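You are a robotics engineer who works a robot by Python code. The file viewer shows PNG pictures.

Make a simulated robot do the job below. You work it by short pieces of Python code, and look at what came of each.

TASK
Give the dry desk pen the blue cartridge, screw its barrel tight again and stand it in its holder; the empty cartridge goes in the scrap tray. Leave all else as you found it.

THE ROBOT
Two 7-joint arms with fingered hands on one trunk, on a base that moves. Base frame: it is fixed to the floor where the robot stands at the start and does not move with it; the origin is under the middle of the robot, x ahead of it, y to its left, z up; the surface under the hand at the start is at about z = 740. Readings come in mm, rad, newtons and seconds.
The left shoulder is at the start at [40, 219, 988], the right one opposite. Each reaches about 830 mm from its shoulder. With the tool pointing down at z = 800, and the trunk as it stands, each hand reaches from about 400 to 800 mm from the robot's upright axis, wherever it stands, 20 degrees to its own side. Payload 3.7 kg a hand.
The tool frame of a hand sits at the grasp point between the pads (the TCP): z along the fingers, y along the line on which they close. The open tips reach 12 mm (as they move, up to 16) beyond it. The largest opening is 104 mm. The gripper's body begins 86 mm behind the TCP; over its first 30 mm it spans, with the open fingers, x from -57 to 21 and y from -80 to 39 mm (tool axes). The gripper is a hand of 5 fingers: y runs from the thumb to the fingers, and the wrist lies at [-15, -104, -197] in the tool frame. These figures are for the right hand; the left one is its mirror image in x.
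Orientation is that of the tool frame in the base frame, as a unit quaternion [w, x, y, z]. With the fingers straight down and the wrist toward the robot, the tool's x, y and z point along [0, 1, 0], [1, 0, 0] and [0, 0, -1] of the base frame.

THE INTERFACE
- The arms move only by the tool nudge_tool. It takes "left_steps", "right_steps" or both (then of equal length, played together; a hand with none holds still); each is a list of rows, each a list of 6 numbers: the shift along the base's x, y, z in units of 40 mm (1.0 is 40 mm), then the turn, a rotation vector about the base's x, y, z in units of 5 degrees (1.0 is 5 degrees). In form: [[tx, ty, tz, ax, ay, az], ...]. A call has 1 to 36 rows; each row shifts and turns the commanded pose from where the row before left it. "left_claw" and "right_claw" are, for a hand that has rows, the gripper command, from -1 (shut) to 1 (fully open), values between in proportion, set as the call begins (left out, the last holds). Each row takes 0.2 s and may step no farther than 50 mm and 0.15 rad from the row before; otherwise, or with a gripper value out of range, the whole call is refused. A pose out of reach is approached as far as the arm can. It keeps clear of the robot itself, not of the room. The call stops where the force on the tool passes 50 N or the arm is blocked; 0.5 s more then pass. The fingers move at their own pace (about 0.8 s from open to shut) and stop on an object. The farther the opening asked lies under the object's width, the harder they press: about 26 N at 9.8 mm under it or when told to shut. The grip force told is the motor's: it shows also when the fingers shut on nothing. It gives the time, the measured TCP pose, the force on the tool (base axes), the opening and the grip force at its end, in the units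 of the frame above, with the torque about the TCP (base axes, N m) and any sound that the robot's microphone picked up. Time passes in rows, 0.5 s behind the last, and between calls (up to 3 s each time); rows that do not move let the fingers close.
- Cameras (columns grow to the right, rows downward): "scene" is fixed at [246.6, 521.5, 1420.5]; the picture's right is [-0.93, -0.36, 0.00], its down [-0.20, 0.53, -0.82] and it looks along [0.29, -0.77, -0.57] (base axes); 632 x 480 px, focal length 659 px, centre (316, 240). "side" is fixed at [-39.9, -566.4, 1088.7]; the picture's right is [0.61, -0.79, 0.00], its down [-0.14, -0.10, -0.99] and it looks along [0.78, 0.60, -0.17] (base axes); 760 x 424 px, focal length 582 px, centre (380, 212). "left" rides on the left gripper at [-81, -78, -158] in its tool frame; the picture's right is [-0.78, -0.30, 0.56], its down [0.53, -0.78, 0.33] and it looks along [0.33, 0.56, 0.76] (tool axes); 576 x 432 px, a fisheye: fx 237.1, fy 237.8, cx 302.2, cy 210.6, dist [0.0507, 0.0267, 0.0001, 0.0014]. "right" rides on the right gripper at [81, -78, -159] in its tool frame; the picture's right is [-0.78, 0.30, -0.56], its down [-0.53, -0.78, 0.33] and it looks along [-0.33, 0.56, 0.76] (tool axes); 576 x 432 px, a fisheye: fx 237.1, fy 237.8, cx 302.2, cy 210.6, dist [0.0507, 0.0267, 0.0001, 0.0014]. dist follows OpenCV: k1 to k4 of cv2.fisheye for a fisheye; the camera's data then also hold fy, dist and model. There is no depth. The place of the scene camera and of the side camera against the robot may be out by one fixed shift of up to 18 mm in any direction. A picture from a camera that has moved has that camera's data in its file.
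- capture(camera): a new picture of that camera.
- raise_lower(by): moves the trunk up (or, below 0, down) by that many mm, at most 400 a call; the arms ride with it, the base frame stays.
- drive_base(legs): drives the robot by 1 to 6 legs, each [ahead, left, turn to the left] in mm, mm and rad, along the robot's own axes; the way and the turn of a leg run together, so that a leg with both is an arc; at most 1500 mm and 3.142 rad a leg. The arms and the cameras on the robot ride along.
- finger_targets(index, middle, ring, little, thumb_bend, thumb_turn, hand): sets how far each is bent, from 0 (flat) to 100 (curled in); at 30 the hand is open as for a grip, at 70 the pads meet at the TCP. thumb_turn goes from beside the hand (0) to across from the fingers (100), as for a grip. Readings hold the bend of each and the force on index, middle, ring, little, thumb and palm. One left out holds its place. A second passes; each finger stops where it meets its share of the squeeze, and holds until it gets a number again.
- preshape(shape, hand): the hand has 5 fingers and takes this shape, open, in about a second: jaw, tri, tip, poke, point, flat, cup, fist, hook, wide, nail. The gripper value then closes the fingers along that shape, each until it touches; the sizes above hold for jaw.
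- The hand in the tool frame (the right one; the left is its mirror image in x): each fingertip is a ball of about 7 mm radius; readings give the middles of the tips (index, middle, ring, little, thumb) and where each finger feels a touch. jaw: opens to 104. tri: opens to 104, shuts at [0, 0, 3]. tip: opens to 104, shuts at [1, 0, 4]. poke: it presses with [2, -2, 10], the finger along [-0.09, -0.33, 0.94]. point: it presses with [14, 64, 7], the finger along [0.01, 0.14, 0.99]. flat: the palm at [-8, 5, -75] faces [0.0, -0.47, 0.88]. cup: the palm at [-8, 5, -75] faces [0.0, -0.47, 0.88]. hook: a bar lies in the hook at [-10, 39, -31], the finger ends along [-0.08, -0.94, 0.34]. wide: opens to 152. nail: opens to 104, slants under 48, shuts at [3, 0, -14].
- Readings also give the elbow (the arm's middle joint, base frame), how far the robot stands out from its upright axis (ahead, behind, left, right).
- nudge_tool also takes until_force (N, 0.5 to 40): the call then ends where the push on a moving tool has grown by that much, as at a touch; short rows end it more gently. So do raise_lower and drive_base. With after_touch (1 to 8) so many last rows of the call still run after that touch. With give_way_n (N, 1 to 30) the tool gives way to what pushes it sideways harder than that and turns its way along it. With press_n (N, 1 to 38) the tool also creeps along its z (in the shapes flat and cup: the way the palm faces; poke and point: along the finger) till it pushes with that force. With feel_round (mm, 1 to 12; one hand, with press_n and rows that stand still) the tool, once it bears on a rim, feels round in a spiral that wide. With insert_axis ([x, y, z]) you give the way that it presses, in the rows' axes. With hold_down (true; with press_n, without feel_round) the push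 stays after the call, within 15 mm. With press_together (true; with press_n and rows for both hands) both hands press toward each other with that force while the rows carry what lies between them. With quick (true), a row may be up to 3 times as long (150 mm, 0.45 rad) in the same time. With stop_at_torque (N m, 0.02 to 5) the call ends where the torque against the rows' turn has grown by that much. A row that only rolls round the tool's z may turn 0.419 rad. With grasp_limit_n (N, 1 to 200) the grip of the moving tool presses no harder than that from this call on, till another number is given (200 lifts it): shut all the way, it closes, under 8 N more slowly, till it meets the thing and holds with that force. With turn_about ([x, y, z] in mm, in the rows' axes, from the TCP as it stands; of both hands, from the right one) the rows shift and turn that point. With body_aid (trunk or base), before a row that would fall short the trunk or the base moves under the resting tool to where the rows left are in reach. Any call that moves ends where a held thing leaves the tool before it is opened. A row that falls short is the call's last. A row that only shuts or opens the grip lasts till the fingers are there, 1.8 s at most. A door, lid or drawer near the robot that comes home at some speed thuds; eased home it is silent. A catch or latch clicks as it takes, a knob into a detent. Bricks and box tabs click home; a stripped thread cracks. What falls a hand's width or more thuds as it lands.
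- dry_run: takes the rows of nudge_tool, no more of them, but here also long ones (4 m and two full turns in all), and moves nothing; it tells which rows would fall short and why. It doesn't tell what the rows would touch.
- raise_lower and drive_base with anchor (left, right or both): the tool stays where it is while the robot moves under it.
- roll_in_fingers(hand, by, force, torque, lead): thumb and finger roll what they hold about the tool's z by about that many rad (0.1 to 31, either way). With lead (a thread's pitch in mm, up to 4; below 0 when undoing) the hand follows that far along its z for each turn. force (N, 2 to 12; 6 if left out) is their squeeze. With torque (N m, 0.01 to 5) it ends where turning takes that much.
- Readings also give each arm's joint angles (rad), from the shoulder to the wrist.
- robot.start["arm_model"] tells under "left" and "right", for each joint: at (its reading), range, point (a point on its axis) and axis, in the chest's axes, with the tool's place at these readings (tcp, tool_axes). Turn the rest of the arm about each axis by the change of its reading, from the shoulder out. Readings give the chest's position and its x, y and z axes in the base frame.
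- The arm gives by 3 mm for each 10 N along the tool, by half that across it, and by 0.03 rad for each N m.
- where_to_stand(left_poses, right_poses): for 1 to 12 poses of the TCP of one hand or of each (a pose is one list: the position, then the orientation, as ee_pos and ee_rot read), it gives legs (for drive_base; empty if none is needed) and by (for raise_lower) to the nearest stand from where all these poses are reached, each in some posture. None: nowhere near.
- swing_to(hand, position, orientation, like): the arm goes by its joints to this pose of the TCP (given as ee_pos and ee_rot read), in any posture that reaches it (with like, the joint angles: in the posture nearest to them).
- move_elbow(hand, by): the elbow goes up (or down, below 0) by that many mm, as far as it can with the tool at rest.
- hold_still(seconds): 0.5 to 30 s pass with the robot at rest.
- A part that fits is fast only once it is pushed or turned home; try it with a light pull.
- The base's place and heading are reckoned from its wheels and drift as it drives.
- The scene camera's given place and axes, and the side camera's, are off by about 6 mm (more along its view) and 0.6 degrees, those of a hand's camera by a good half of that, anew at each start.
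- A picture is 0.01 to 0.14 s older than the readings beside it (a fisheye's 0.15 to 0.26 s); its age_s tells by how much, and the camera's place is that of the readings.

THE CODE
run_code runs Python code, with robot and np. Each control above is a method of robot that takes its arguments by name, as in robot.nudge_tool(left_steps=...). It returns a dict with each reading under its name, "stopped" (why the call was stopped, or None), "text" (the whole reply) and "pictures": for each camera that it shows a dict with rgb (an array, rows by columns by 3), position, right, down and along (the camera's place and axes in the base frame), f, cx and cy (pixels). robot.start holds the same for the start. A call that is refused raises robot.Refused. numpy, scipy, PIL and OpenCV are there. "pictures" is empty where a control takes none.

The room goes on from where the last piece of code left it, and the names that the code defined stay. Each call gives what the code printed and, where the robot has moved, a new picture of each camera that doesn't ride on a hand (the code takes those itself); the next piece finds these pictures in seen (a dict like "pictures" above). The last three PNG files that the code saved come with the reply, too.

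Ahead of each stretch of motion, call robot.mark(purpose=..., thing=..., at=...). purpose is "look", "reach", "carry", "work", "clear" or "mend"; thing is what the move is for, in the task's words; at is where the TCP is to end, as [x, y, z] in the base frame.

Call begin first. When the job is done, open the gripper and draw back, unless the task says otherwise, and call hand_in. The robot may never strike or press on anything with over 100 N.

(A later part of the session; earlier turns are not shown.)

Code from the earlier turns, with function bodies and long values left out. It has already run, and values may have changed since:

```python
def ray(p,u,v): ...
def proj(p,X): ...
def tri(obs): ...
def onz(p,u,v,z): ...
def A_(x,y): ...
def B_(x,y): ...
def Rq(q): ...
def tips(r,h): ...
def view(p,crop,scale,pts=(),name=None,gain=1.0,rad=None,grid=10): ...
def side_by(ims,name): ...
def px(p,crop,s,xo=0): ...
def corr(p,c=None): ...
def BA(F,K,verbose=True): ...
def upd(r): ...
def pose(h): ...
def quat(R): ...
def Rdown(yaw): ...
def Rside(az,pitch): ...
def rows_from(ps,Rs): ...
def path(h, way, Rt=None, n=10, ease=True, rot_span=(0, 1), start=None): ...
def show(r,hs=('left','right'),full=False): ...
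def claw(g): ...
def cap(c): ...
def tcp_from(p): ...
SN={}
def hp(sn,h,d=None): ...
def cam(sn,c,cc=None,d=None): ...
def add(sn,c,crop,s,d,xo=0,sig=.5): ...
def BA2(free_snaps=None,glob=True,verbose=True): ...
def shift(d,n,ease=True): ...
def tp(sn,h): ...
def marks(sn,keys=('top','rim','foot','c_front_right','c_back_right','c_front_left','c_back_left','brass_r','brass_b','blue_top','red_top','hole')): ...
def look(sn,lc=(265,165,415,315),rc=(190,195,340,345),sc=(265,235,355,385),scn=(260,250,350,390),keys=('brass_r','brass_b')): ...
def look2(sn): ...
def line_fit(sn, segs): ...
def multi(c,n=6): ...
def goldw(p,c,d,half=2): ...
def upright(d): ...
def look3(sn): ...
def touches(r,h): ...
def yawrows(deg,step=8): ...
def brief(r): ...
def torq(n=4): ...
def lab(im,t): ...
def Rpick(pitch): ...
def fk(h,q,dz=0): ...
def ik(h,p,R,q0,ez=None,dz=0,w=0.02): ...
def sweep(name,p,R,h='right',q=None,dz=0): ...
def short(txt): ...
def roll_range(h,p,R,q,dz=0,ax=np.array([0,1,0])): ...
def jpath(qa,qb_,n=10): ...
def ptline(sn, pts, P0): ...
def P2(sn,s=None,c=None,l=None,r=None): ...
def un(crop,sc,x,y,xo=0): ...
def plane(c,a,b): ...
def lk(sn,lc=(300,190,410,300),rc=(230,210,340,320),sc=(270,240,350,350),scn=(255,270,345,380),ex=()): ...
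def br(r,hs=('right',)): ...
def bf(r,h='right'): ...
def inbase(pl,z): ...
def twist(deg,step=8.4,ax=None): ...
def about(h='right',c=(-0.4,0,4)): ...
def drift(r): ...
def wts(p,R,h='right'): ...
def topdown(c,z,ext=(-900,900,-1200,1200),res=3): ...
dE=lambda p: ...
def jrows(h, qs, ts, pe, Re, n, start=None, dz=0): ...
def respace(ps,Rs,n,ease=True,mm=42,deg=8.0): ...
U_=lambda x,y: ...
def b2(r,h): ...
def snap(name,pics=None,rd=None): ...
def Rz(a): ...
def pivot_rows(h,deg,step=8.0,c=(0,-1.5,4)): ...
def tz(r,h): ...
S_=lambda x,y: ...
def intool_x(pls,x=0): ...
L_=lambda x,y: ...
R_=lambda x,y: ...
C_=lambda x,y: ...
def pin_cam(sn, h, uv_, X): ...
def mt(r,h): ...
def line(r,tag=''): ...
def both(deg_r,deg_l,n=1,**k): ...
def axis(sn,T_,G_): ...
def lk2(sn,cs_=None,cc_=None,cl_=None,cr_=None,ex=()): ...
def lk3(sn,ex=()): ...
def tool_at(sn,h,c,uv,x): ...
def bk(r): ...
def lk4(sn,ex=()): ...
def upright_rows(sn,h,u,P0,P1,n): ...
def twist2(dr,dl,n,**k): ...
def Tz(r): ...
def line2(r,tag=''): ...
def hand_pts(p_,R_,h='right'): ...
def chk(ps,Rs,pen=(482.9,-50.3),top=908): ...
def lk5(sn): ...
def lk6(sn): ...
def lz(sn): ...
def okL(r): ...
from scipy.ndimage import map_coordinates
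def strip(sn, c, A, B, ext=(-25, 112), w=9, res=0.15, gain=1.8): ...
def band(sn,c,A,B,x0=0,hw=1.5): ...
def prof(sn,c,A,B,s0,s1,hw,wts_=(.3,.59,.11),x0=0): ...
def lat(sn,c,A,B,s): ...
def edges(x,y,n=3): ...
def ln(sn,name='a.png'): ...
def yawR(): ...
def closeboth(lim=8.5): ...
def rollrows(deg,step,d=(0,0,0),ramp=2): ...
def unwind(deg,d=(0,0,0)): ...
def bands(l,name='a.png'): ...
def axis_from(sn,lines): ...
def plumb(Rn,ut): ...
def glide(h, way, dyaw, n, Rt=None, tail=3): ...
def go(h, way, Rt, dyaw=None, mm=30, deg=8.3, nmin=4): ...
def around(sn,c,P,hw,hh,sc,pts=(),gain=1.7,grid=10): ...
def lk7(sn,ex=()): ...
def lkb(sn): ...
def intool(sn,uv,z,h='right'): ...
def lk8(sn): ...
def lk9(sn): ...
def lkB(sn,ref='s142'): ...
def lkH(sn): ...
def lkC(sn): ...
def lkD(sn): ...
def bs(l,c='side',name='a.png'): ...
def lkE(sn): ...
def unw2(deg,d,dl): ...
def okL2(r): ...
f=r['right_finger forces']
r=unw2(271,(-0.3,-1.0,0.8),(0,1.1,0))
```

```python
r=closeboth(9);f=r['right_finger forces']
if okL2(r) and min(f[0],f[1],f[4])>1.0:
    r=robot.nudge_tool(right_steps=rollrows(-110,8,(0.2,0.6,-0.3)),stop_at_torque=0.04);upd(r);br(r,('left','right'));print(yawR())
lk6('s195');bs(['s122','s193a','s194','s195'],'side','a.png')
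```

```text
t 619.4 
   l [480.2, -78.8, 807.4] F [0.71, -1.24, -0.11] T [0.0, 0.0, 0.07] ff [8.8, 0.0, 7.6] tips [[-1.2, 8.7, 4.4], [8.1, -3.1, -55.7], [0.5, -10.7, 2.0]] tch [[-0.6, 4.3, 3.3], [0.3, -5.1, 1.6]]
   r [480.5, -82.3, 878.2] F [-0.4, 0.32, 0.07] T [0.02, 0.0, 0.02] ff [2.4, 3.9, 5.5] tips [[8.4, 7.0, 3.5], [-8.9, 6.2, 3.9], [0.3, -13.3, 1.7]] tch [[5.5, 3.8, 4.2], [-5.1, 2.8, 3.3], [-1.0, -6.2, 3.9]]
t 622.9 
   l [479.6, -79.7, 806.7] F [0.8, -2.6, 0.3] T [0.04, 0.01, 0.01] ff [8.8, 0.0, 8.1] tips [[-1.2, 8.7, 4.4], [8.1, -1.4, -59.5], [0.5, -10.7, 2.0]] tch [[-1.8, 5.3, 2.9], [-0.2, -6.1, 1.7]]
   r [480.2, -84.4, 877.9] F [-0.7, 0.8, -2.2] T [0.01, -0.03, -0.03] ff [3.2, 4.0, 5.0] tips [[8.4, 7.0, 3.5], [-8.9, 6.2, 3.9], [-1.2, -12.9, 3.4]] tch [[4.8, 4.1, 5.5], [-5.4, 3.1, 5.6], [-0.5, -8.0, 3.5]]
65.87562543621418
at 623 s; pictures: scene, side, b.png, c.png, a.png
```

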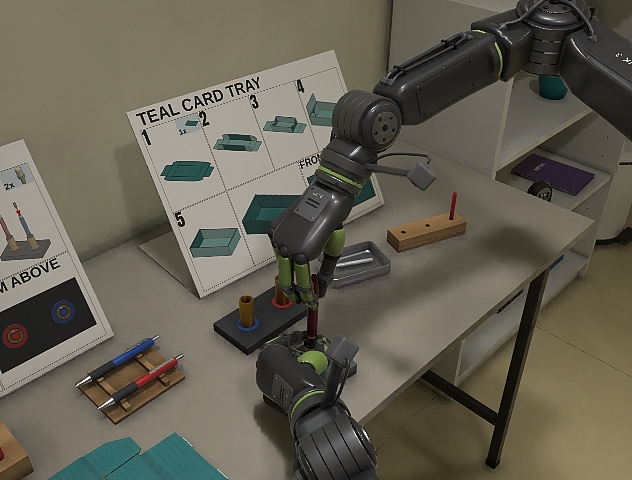

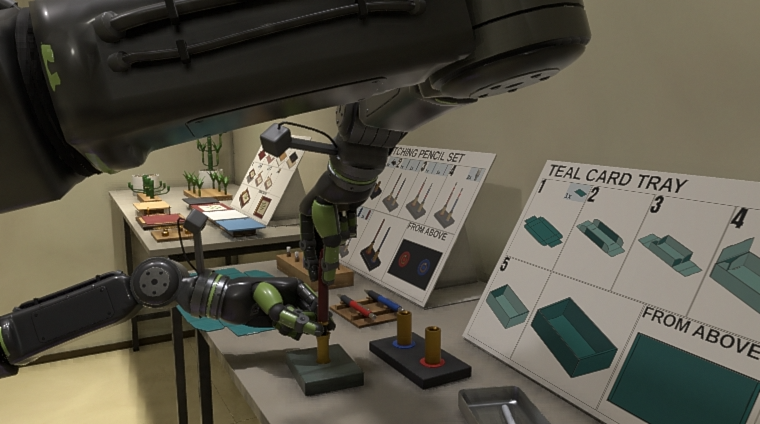

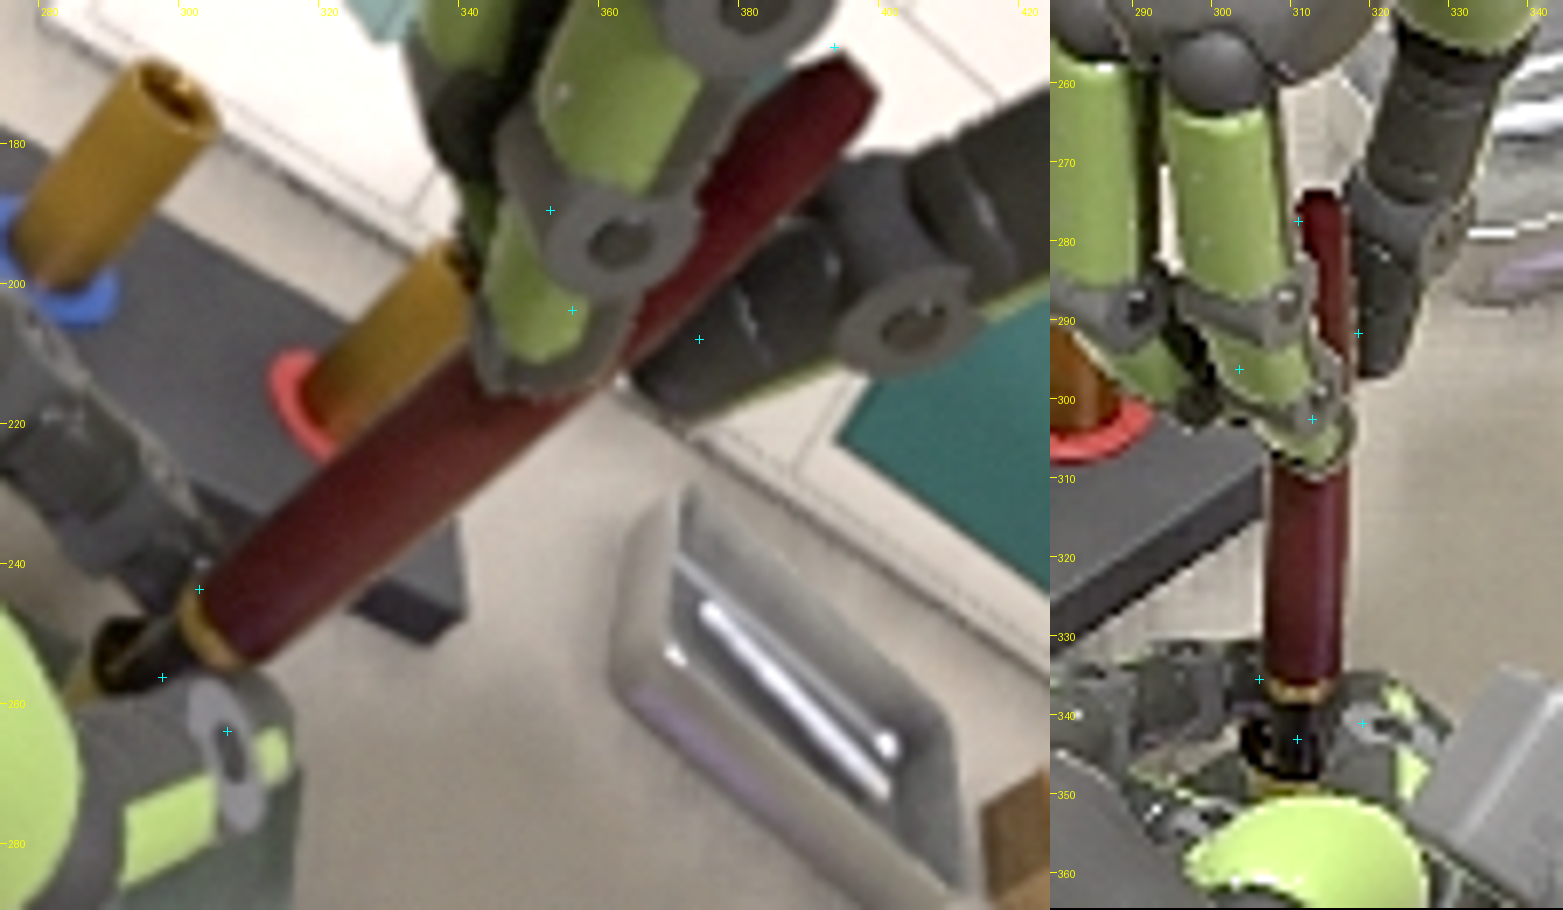

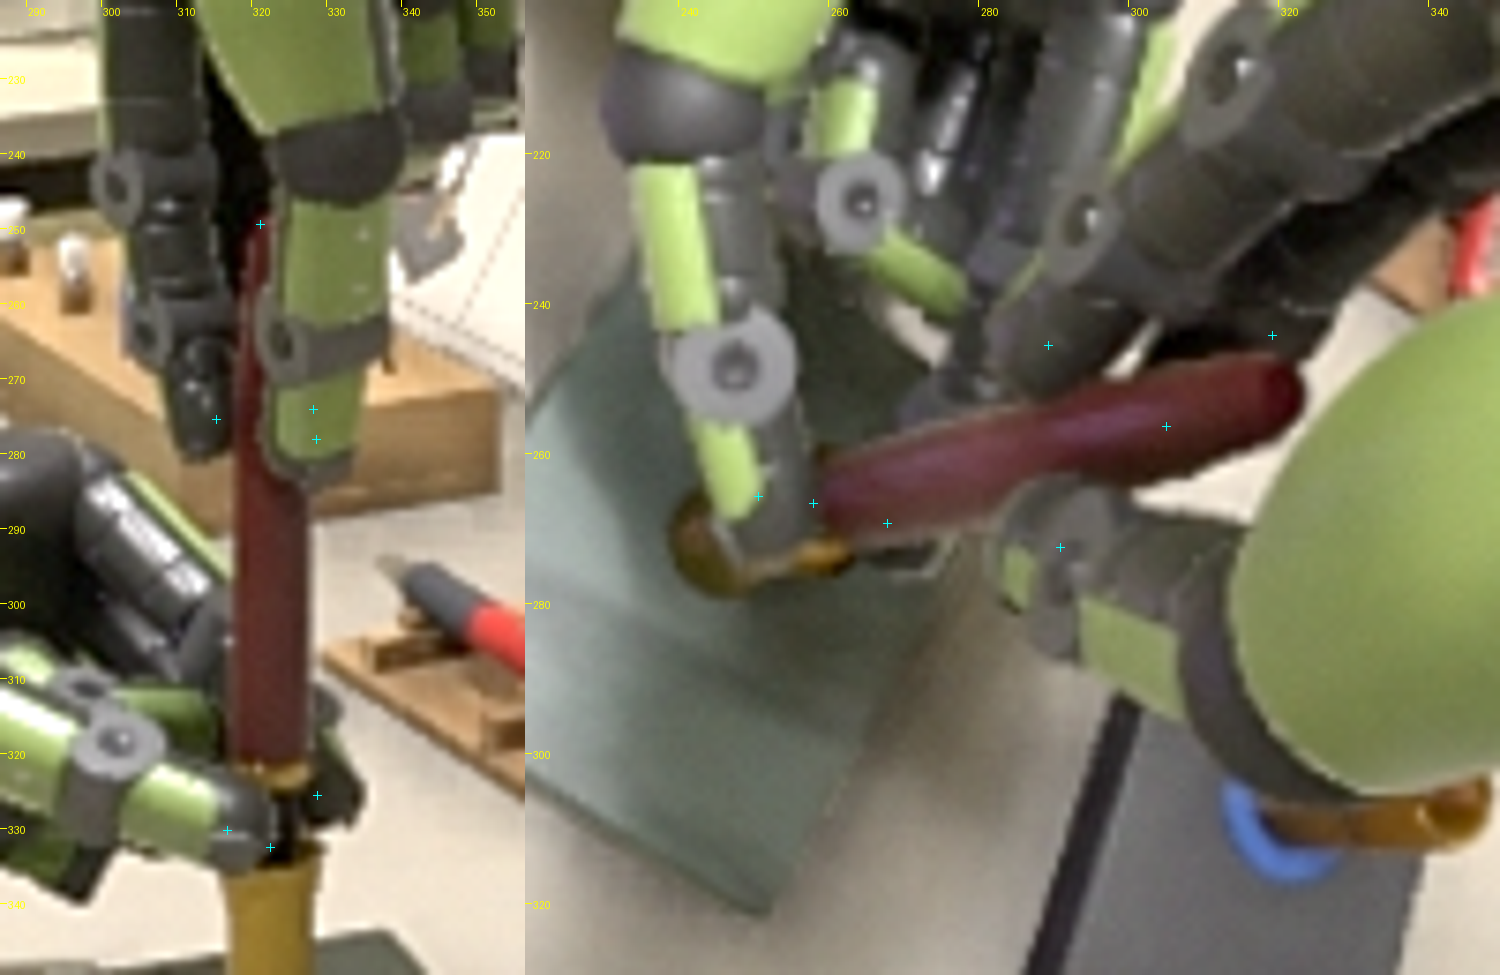

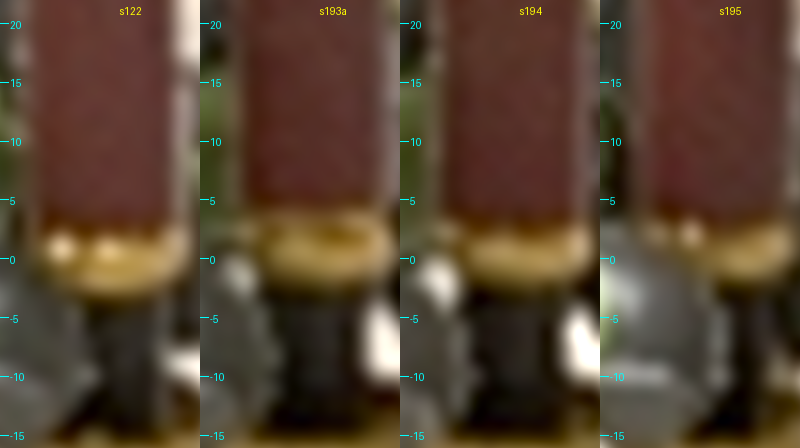

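```python
print(list(SN)[:12])
def prof(sn,c,A,w=2.5,ext=(-8,12),res=0.1):
    p=cam(sn,c);u=np.array([0,0,1.]);n=np.cross(u,p['position']-A);n/=np.linalg.norm(n)
    ss=np.arange(ext[0],ext[1],res);a=np.asarray(p['rgb']).astype(float);out=0
    xs=np.linspace(-w,w,7)
    for x in xs:
        g=np.array([proj(p,A+u*s+n*x) for s in ss])
        out=out+np.stack([map_coordinates(a[...,k],[g[:,1],g[:,0]],order=3) for k in range(3)],-1)/len(xs)
    return ss,out
def edges(sn,c,A):
    ss,o=prof(sn,c,A);g=o[:,1]-o[:,2]*0.0;k=np.argmax(g);pk=g[k]
    lo=np.median(g[:15]);hi=np.median(g[-25:])
    i=k
    while g[i]>(pk+lo)/2: i-=1
    j=k
    while g[j]>(pk+hi)/2: j+=1
    return round(ss[i],2),round(ss[j],2),round(ss[j]-ss[i],2),int(pk)
k0=list(SN)[0]
side_by([view(cam(k,'side'),(308,305,338,340),12,[],gain=1.8,grid=5) for k in list(SN)[:3]+['s194','s195']],'a.png')
for k in ['s122','s129','s130','s188','s192a','s193a','s194','s195']:
    print(k,[edges(k,c,np.array([481.6,-82.6,810.5])) for c in('side','scene','left')])
```

```text
['s0', 's1', 's2', 's3', 's4', 's5', 's6', 's7', 's8', 's9', 's10', 's11']
s122 [(np.float64(-2.5), np.float64(1.7), np.float64(4.2), 67), (np.float64(-4.6), np.float64(-0.3), np.float64(4.3), 56), (np.float64(-5.9), np.float64(-2.1), np.float64(3.8), 36)]
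s129 [(np.float64(3.6), np.float64(7.8), np.float64(4.2), 54), (np.float64(-0.1), np.float64(3.4), np.float64(3.5), 54), (np.float64(0.2), np.float64(4.0), np.float64(3.8), 36)]
s130 [(np.float64(-2.2), np.float64(2.5), np.float64(4.7), 54), (np.float64(-5.5), np.float64(-2.3), np.float64(3.2), 67), (np.float64(-5.2), np.float64(-1.3), np.float64(3.9), 42)]
s188 [(np.float64(-1.8), np.float64(5.5), np.float64(7.3), 55), (np.float64(-5.3), np.float64(-1.6), np.float64(3.7), 60), (np.float64(-6.3), np.float64(-2.1), np.float64(4.2), 51)]
s192a [(np.float64(-1.7), np.float64(4.3), np.float64(6.0), 48), (np.float64(-5.4), np.float64(-2.3), np.float64(3.1), 61), (np.float64(-6.3), np.float64(-2.6), np.float64(3.7), 48)]
s193a [(np.float64(-1.4), np.float64(2.9), np.float64(4.3), 55), (np.float64(-5.4), np.float64(-2.0), np.float64(3.4), 64), (np.float64(-4.6), np.float64(-0.7), np.float64(3.9), 56)]
s194 [(np.float64(-1.4), np.float64(1.9), np.float64(3.3), 58), (np.float64(-5.2), np.float64(-1.6), np.float64(3.6), 64), (np.float64(-5.1), np.float64(-1.2), np.float64(3.9), 43)]
s195 [(np.float64(-1.3), np.float64(2.8), np.float64(4.1), 42), (np.float64(-3.3), np.float64(-0.3), np.float64(3.0), 64), (np.float64(-4.5), np.float64(-1.0), np.float64(3.5), 42)]
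at 623 s; pictures: a.png
```

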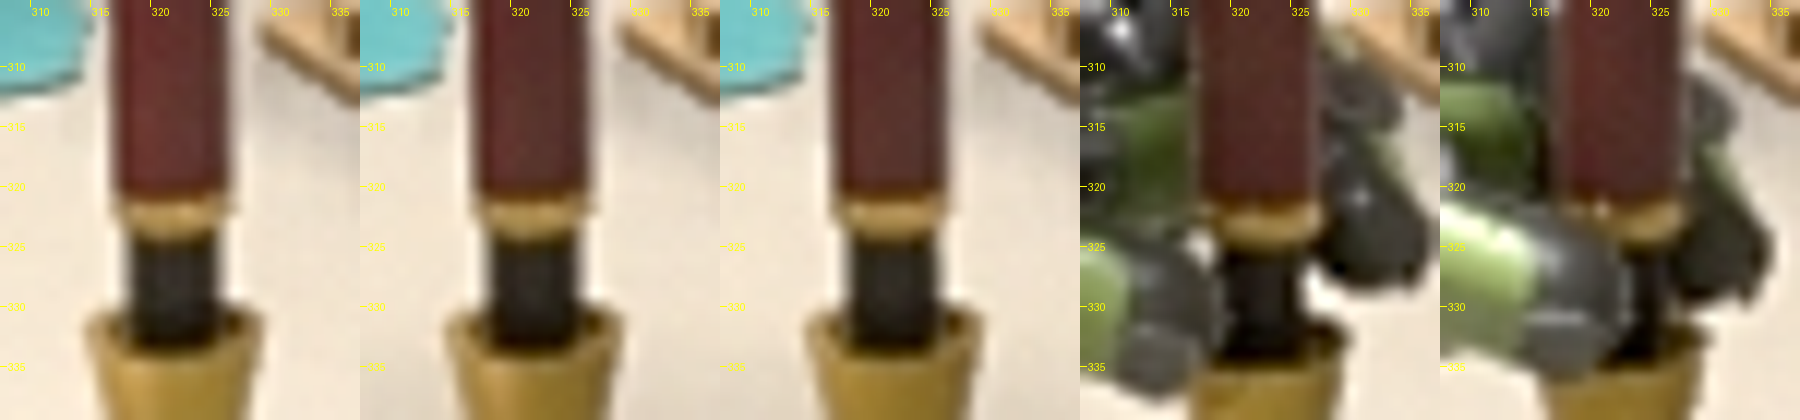

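```python
r=robot.nudge_tool(right_steps=rollrows(-90,8,(0.4,2.0,-0.5)),stop_at_torque=0.03);upd(r);br(r,('left','right'));print(yawR())
lk6('s196');bs(['s122','s194','s195','s196'],'left','a.png')
```

```text
t 625.9 
   l [481.2, -79.2, 806.9] F [-0.5, -2.5, 0.6] T [0.01, 0.03, -0.03] ff [9.0, 0.0, 7.5] tips [[-1.2, 8.7, 4.4], [8.1, -1.4, -59.5], [1.4, -11.3, 2.5]] tch [[-1.1, 4.7, 2.6], [0.6, -4.9, 3.0]]
   r [480.3, -81.1, 877.2] F [0.0, -0.3, -0.4] T [-0.02, 0.0, 0.01] ff [4.0, 3.4, 5.7] tips [[8.4, 7.0, 3.5], [-8.9, 6.2, 3.9], [-1.5, -12.8, 1.7]] tch [[4.1, 2.9, 4.5], [-4.9, 4.4, 5.3], [0.2, -8.5, 1.6]]
-23.827449837757534
at 626 s; pictures: scene, side, b.png, c.png, a.png
```

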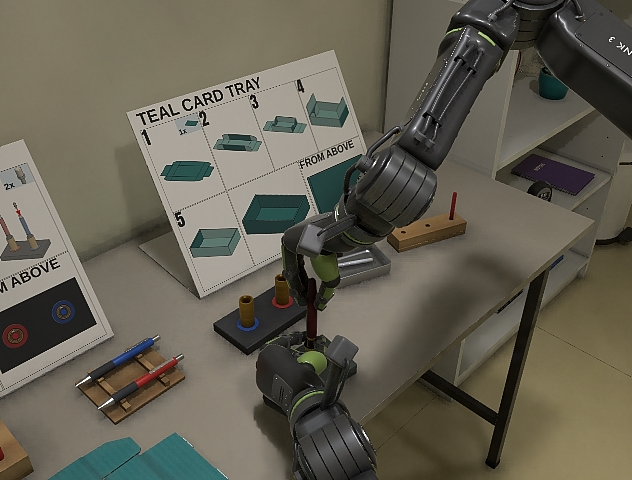

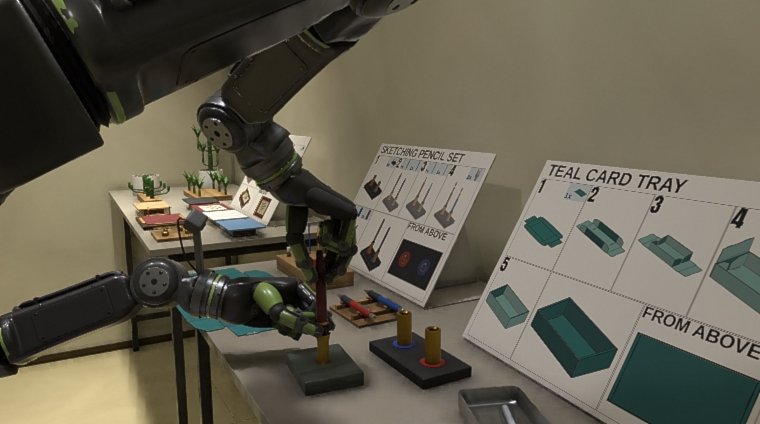

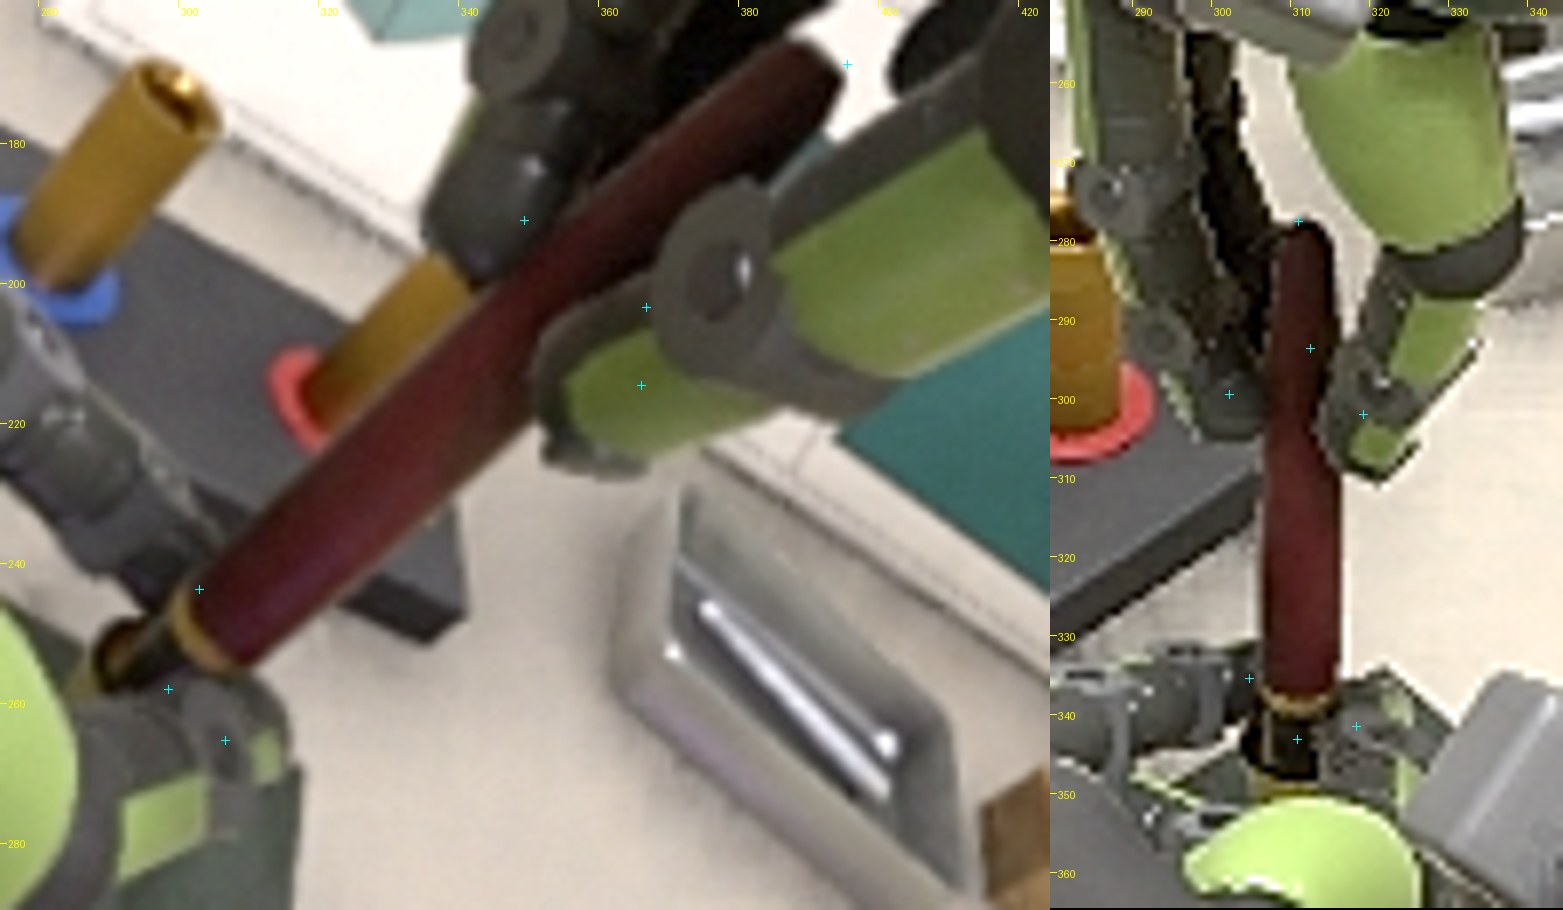

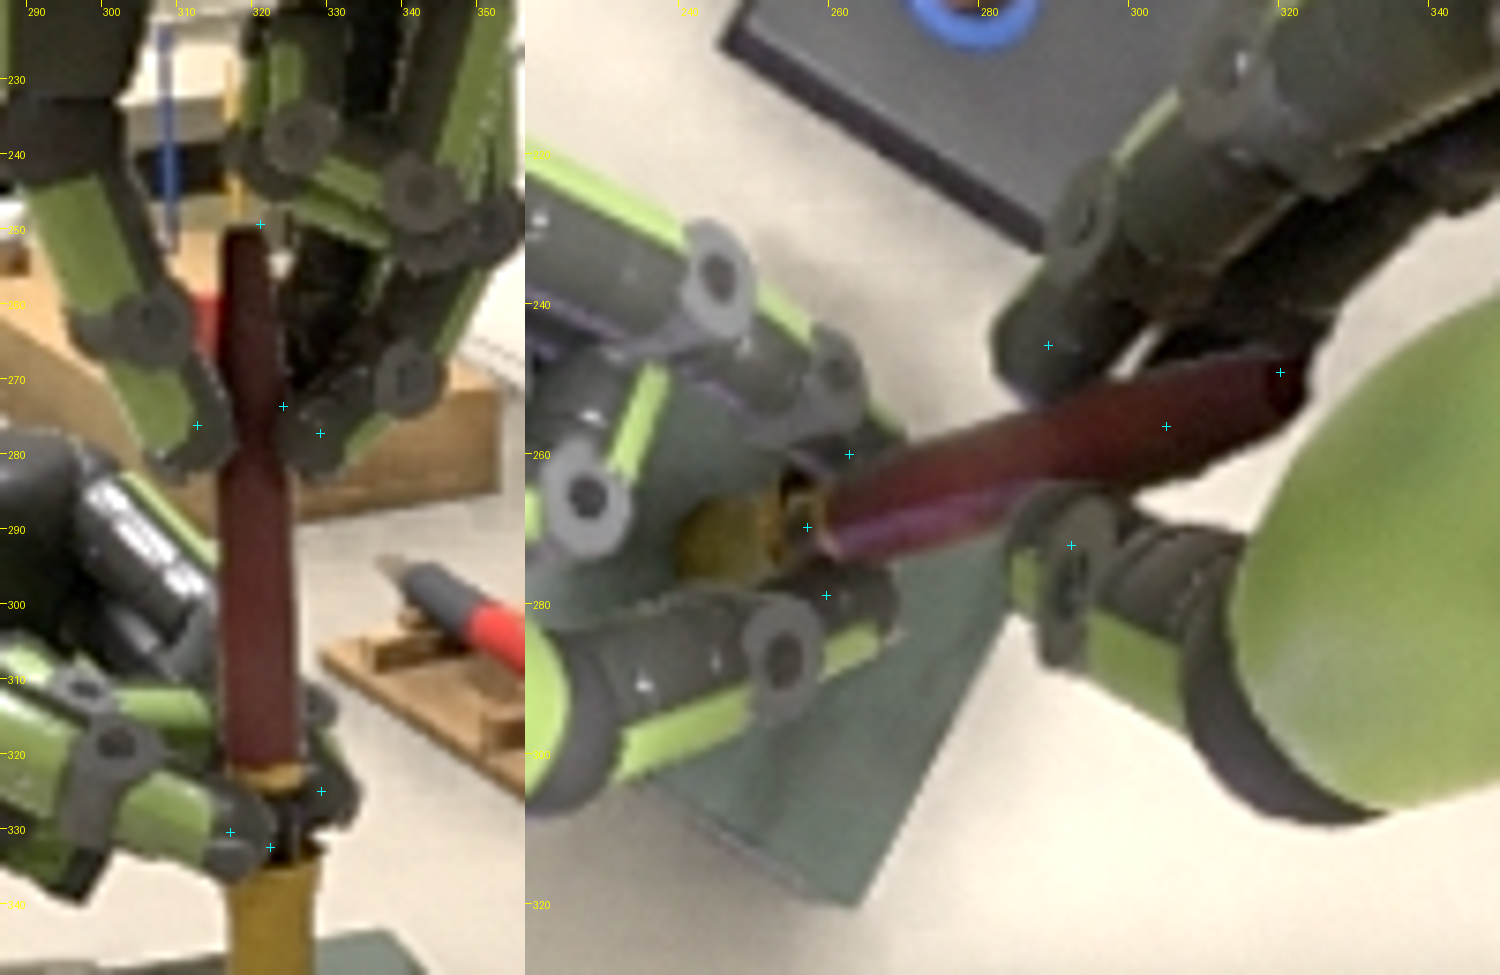

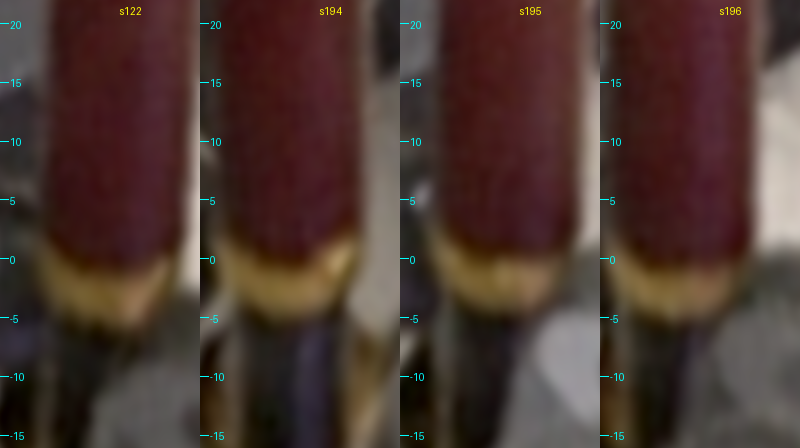

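```python
r=robot.nudge_tool(left_steps=[[0]*6]+shift([-0.3,1.9,0],1),right_steps=[[0]*6]+shift([0.7,-1.7,0],1),left_claw=claw(15));upd(r);br(r,('left','right'))
lz('s197a')
r=robot.nudge_tool(left_steps=[[0]*6]*3,left_claw=-1,grasp_limit_n=9);upd(r);br(r,('left','right'))
lk6('s197')
```

```text
t 627.4 
   l [480.9, -76.7, 807.5] F [-0.4, 0.6, 0.6] T [0.0, 0.03, 0.01] ff [0.0, 0.0, 0.0] tips [[-0.1, 15.5, 5.1], [9.2, -4.0, -50.5], [0.4, -15.9, 3.8]] tch []
   r [482.3, -82.2, 877.8] F [0.3, -0.6, 1.9] T [-0.01, 0.0, 0.0] ff [3.4, 3.6, 5.6] tips [[9.1, 8.4, 4.5], [-8.4, 5.8, 3.3], [0.8, -13.2, 3.3]] tch [[5.2, 4.1, 4.4], [-4.6, 3.2, 3.3], [0.2, -6.8, 2.8]]
t 628.9 
   l [481.2, -76.7, 807.3] F [0.71, 0.23, -0.31] T [0.01, -0.03, -0.01] ff [6.9, 0.0, 6.0] tips [[-2.0, 8.8, 4.2], [9.9, -2.8, -54.8], [-0.3, -10.9, 1.9]] tch [[-2.0, 4.7, 4.2], [-0.7, -5.1, 4.2]]
   r [482.5, -82.6, 877.9] F [-0.07, -0.24, 0.78] T [0.0, 0.0, -0.02] ff [3.0, 4.3, 5.5] tips [[9.3, 6.7, 3.8], [-8.4, 5.8, 3.3], [0.1, -12.9, 2.4]] tch [[4.8, 4.6, 4.1], [-4.6, 3.1, 5.4], [0.3, -8.0, 1.9]]
at 629 s; pictures: scene, side, b.png, c.png
```

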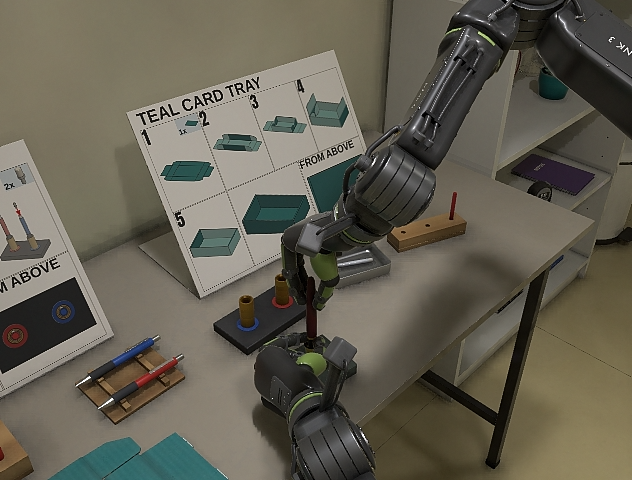

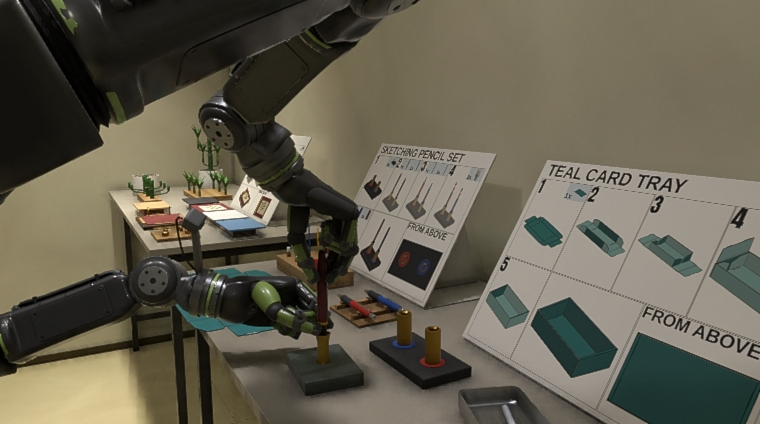

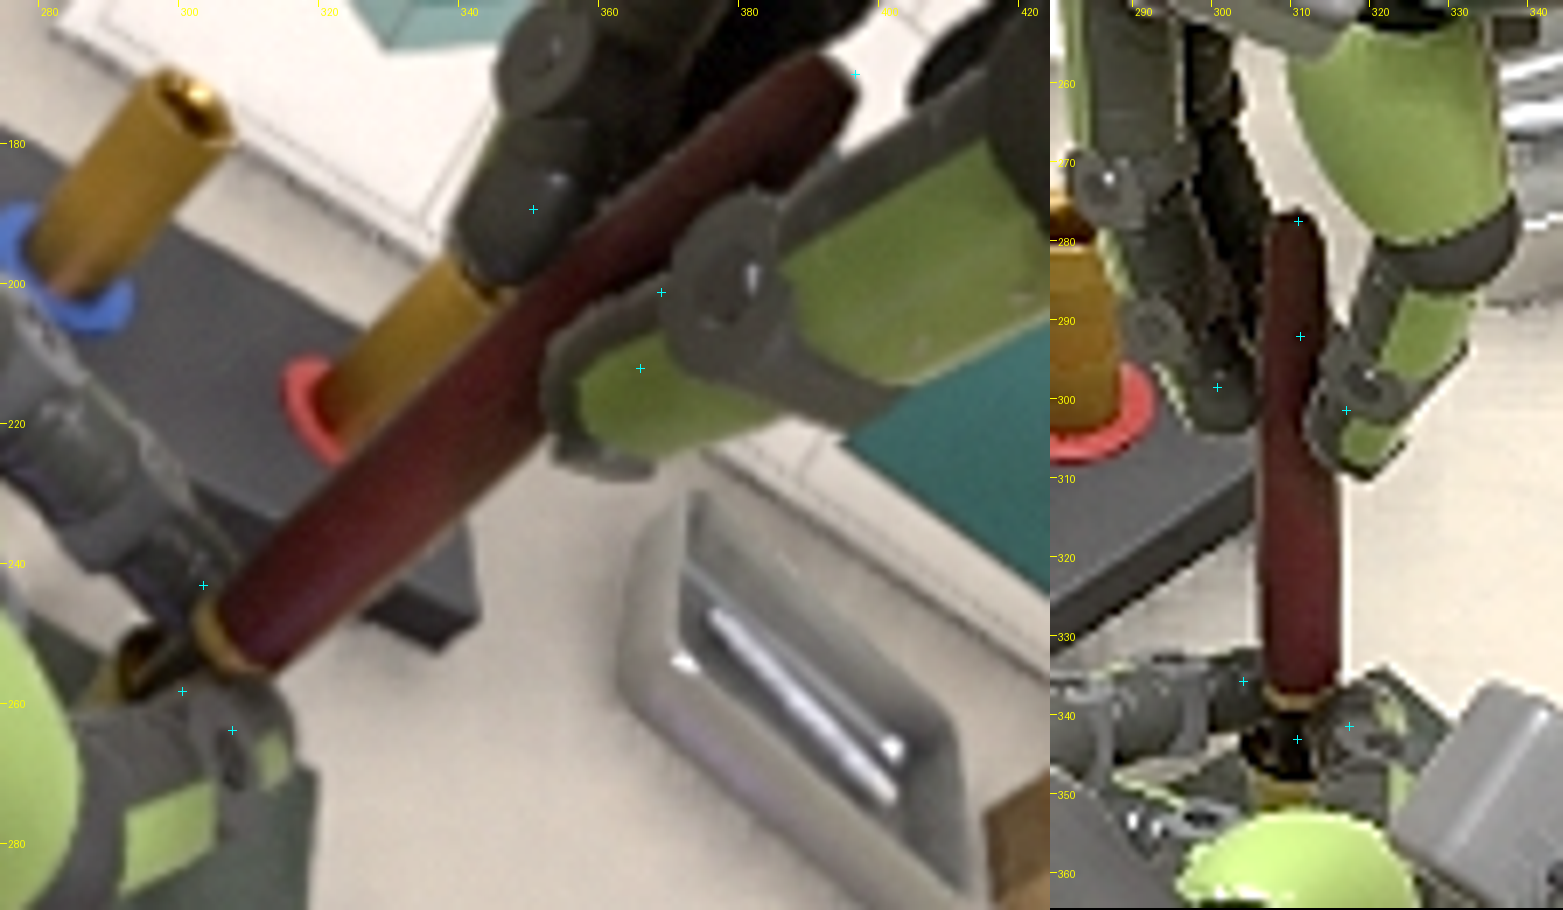

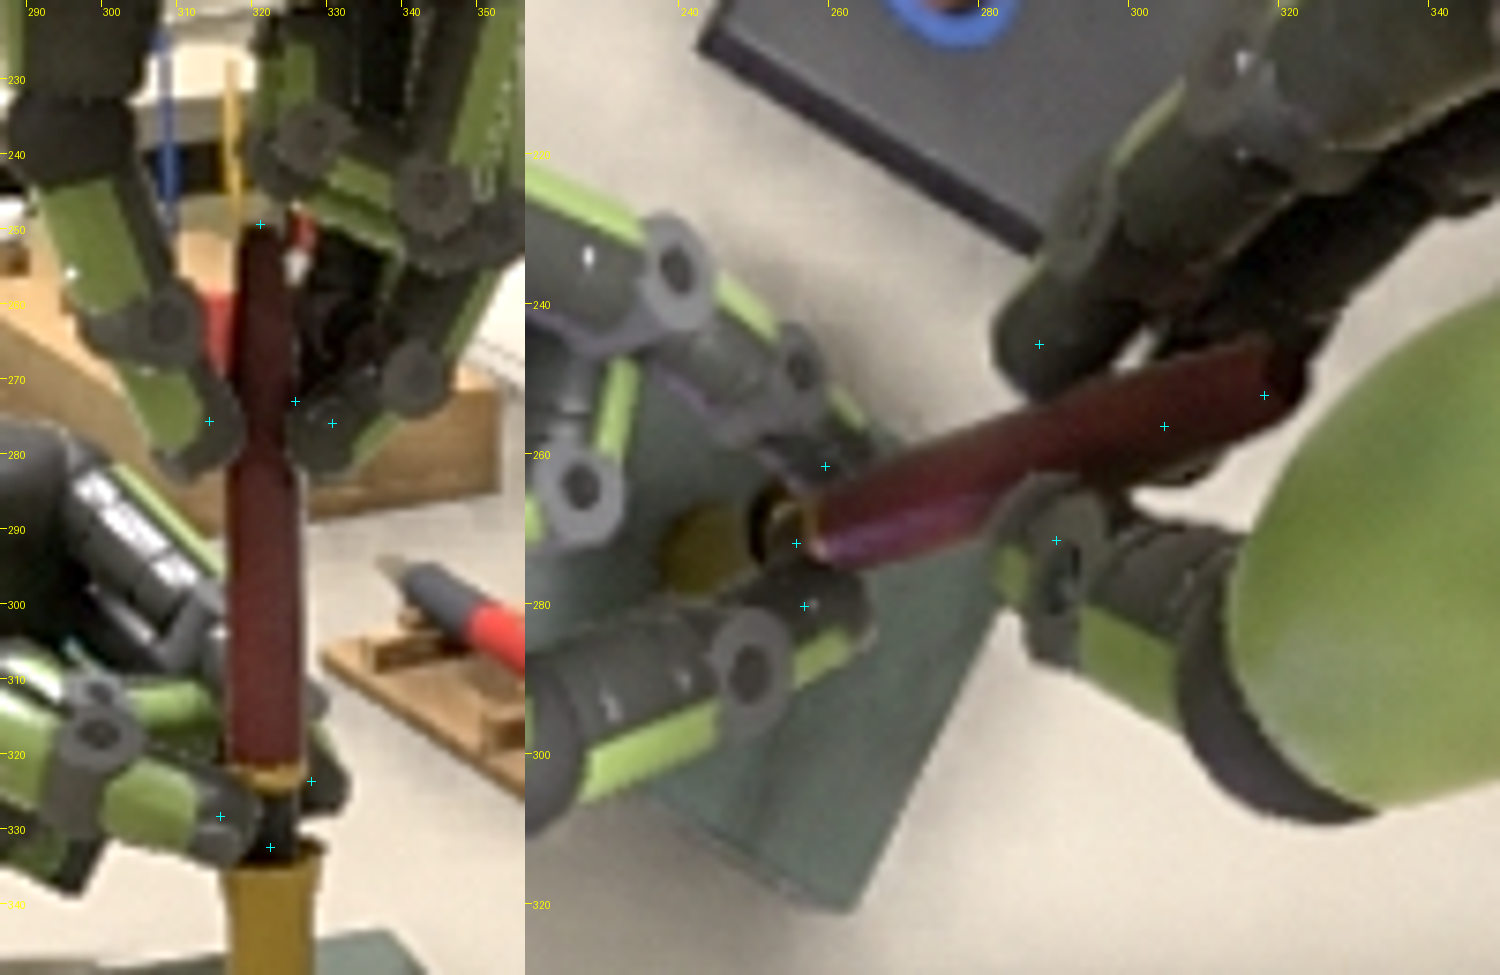

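```python
robot.mark(purpose='work',thing='barrel',at=[482.4,-82.5,877.8])
Rr_=[[0]*6]*2+[[0,0,0,0,0,-8/5]]*4
r=robot.nudge_tool(right_steps=Rr_,left_steps=[[0]*6]*6,right_claw=-1,left_claw=-1,grasp_limit_n=18,stop_at_torque=0.13);upd(r);br(r,('left','right'));print(yawR(),r['right_bend'],r['left_bend'])
pic=robot.capture(camera='right')
r=robot.nudge_tool(right_steps=[[0]*6],left_steps=[[0]*6],right_claw=-1,left_claw=-1,grasp_limit_n=9);upd(r);br(r,('left','right'))
lk6('s198')
view(pic['pictures']['right'],(220,200,350,330),7.5,[],gain=1.8,grid=20).save('a.png')
```

```text
t 630.6 
   l [481.6, -73.9, 808.3] F [1.5, 4.5, 0.1] T [0.02, 0.02, 0.01] ff [14.5, 0.0, 13.6] tips [[-1.4, 7.6, 3.9], [9.1, -2.0, -59.3], [0.0, -9.0, 1.9]] tch [[-1.8, 4.0, 5.3], [-0.1, -4.8, 3.9]]
   r [481.7, -81.5, 878.2] F [-1.3, -2.0, 1.2] T [-0.13, 0.04, -0.02] ff [10.8, 15.6, 15.1] tips [[9.4, 6.4, 3.2], [-6.6, 6.3, 3.6], [-4.4, -10.8, 2.0]] tch [[5.4, 3.5, 3.0], [-2.8, 3.5, 9.9], [-2.1, -7.8, 1.7]]
-55.8113620138613 [70.0, 70.0, 100.0, 100.0, 66.0, 100.0] [69.0, 100.0, 100.0, 100.0, 67.0, 100.0]
t 631.3 
   l [482.2, -72.5, 806.2] F [0.63, 4.74, 0.09] T [0.01, 0.01, 0.01] ff [8.2, 0.1, 5.6] tips [[-1.9, 6.1, 3.0], [9.1, -2.0, -59.3], [-0.7, -7.8, 2.1]] tch [[-2.4, 2.4, 4.7], [-2.3, -4.4, 6.2]]
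   r [481.7, -81.1, 878.2] F [-0.54, -2.31, 0.99] T [-0.08, 0.05, 0.04] ff [8.3, 11.4, 8.9] tips [[8.5, 7.8, 3.9], [-7.9, 5.5, 3.9], [1.8, -11.7, 4.0]] tch [[4.6, 4.7, 4.0], [-4.8, 3.0, 9.1], [0.9, -6.7, 2.2]]
at 631 s; pictures: scene, side, b.png, c.png, a.png
```

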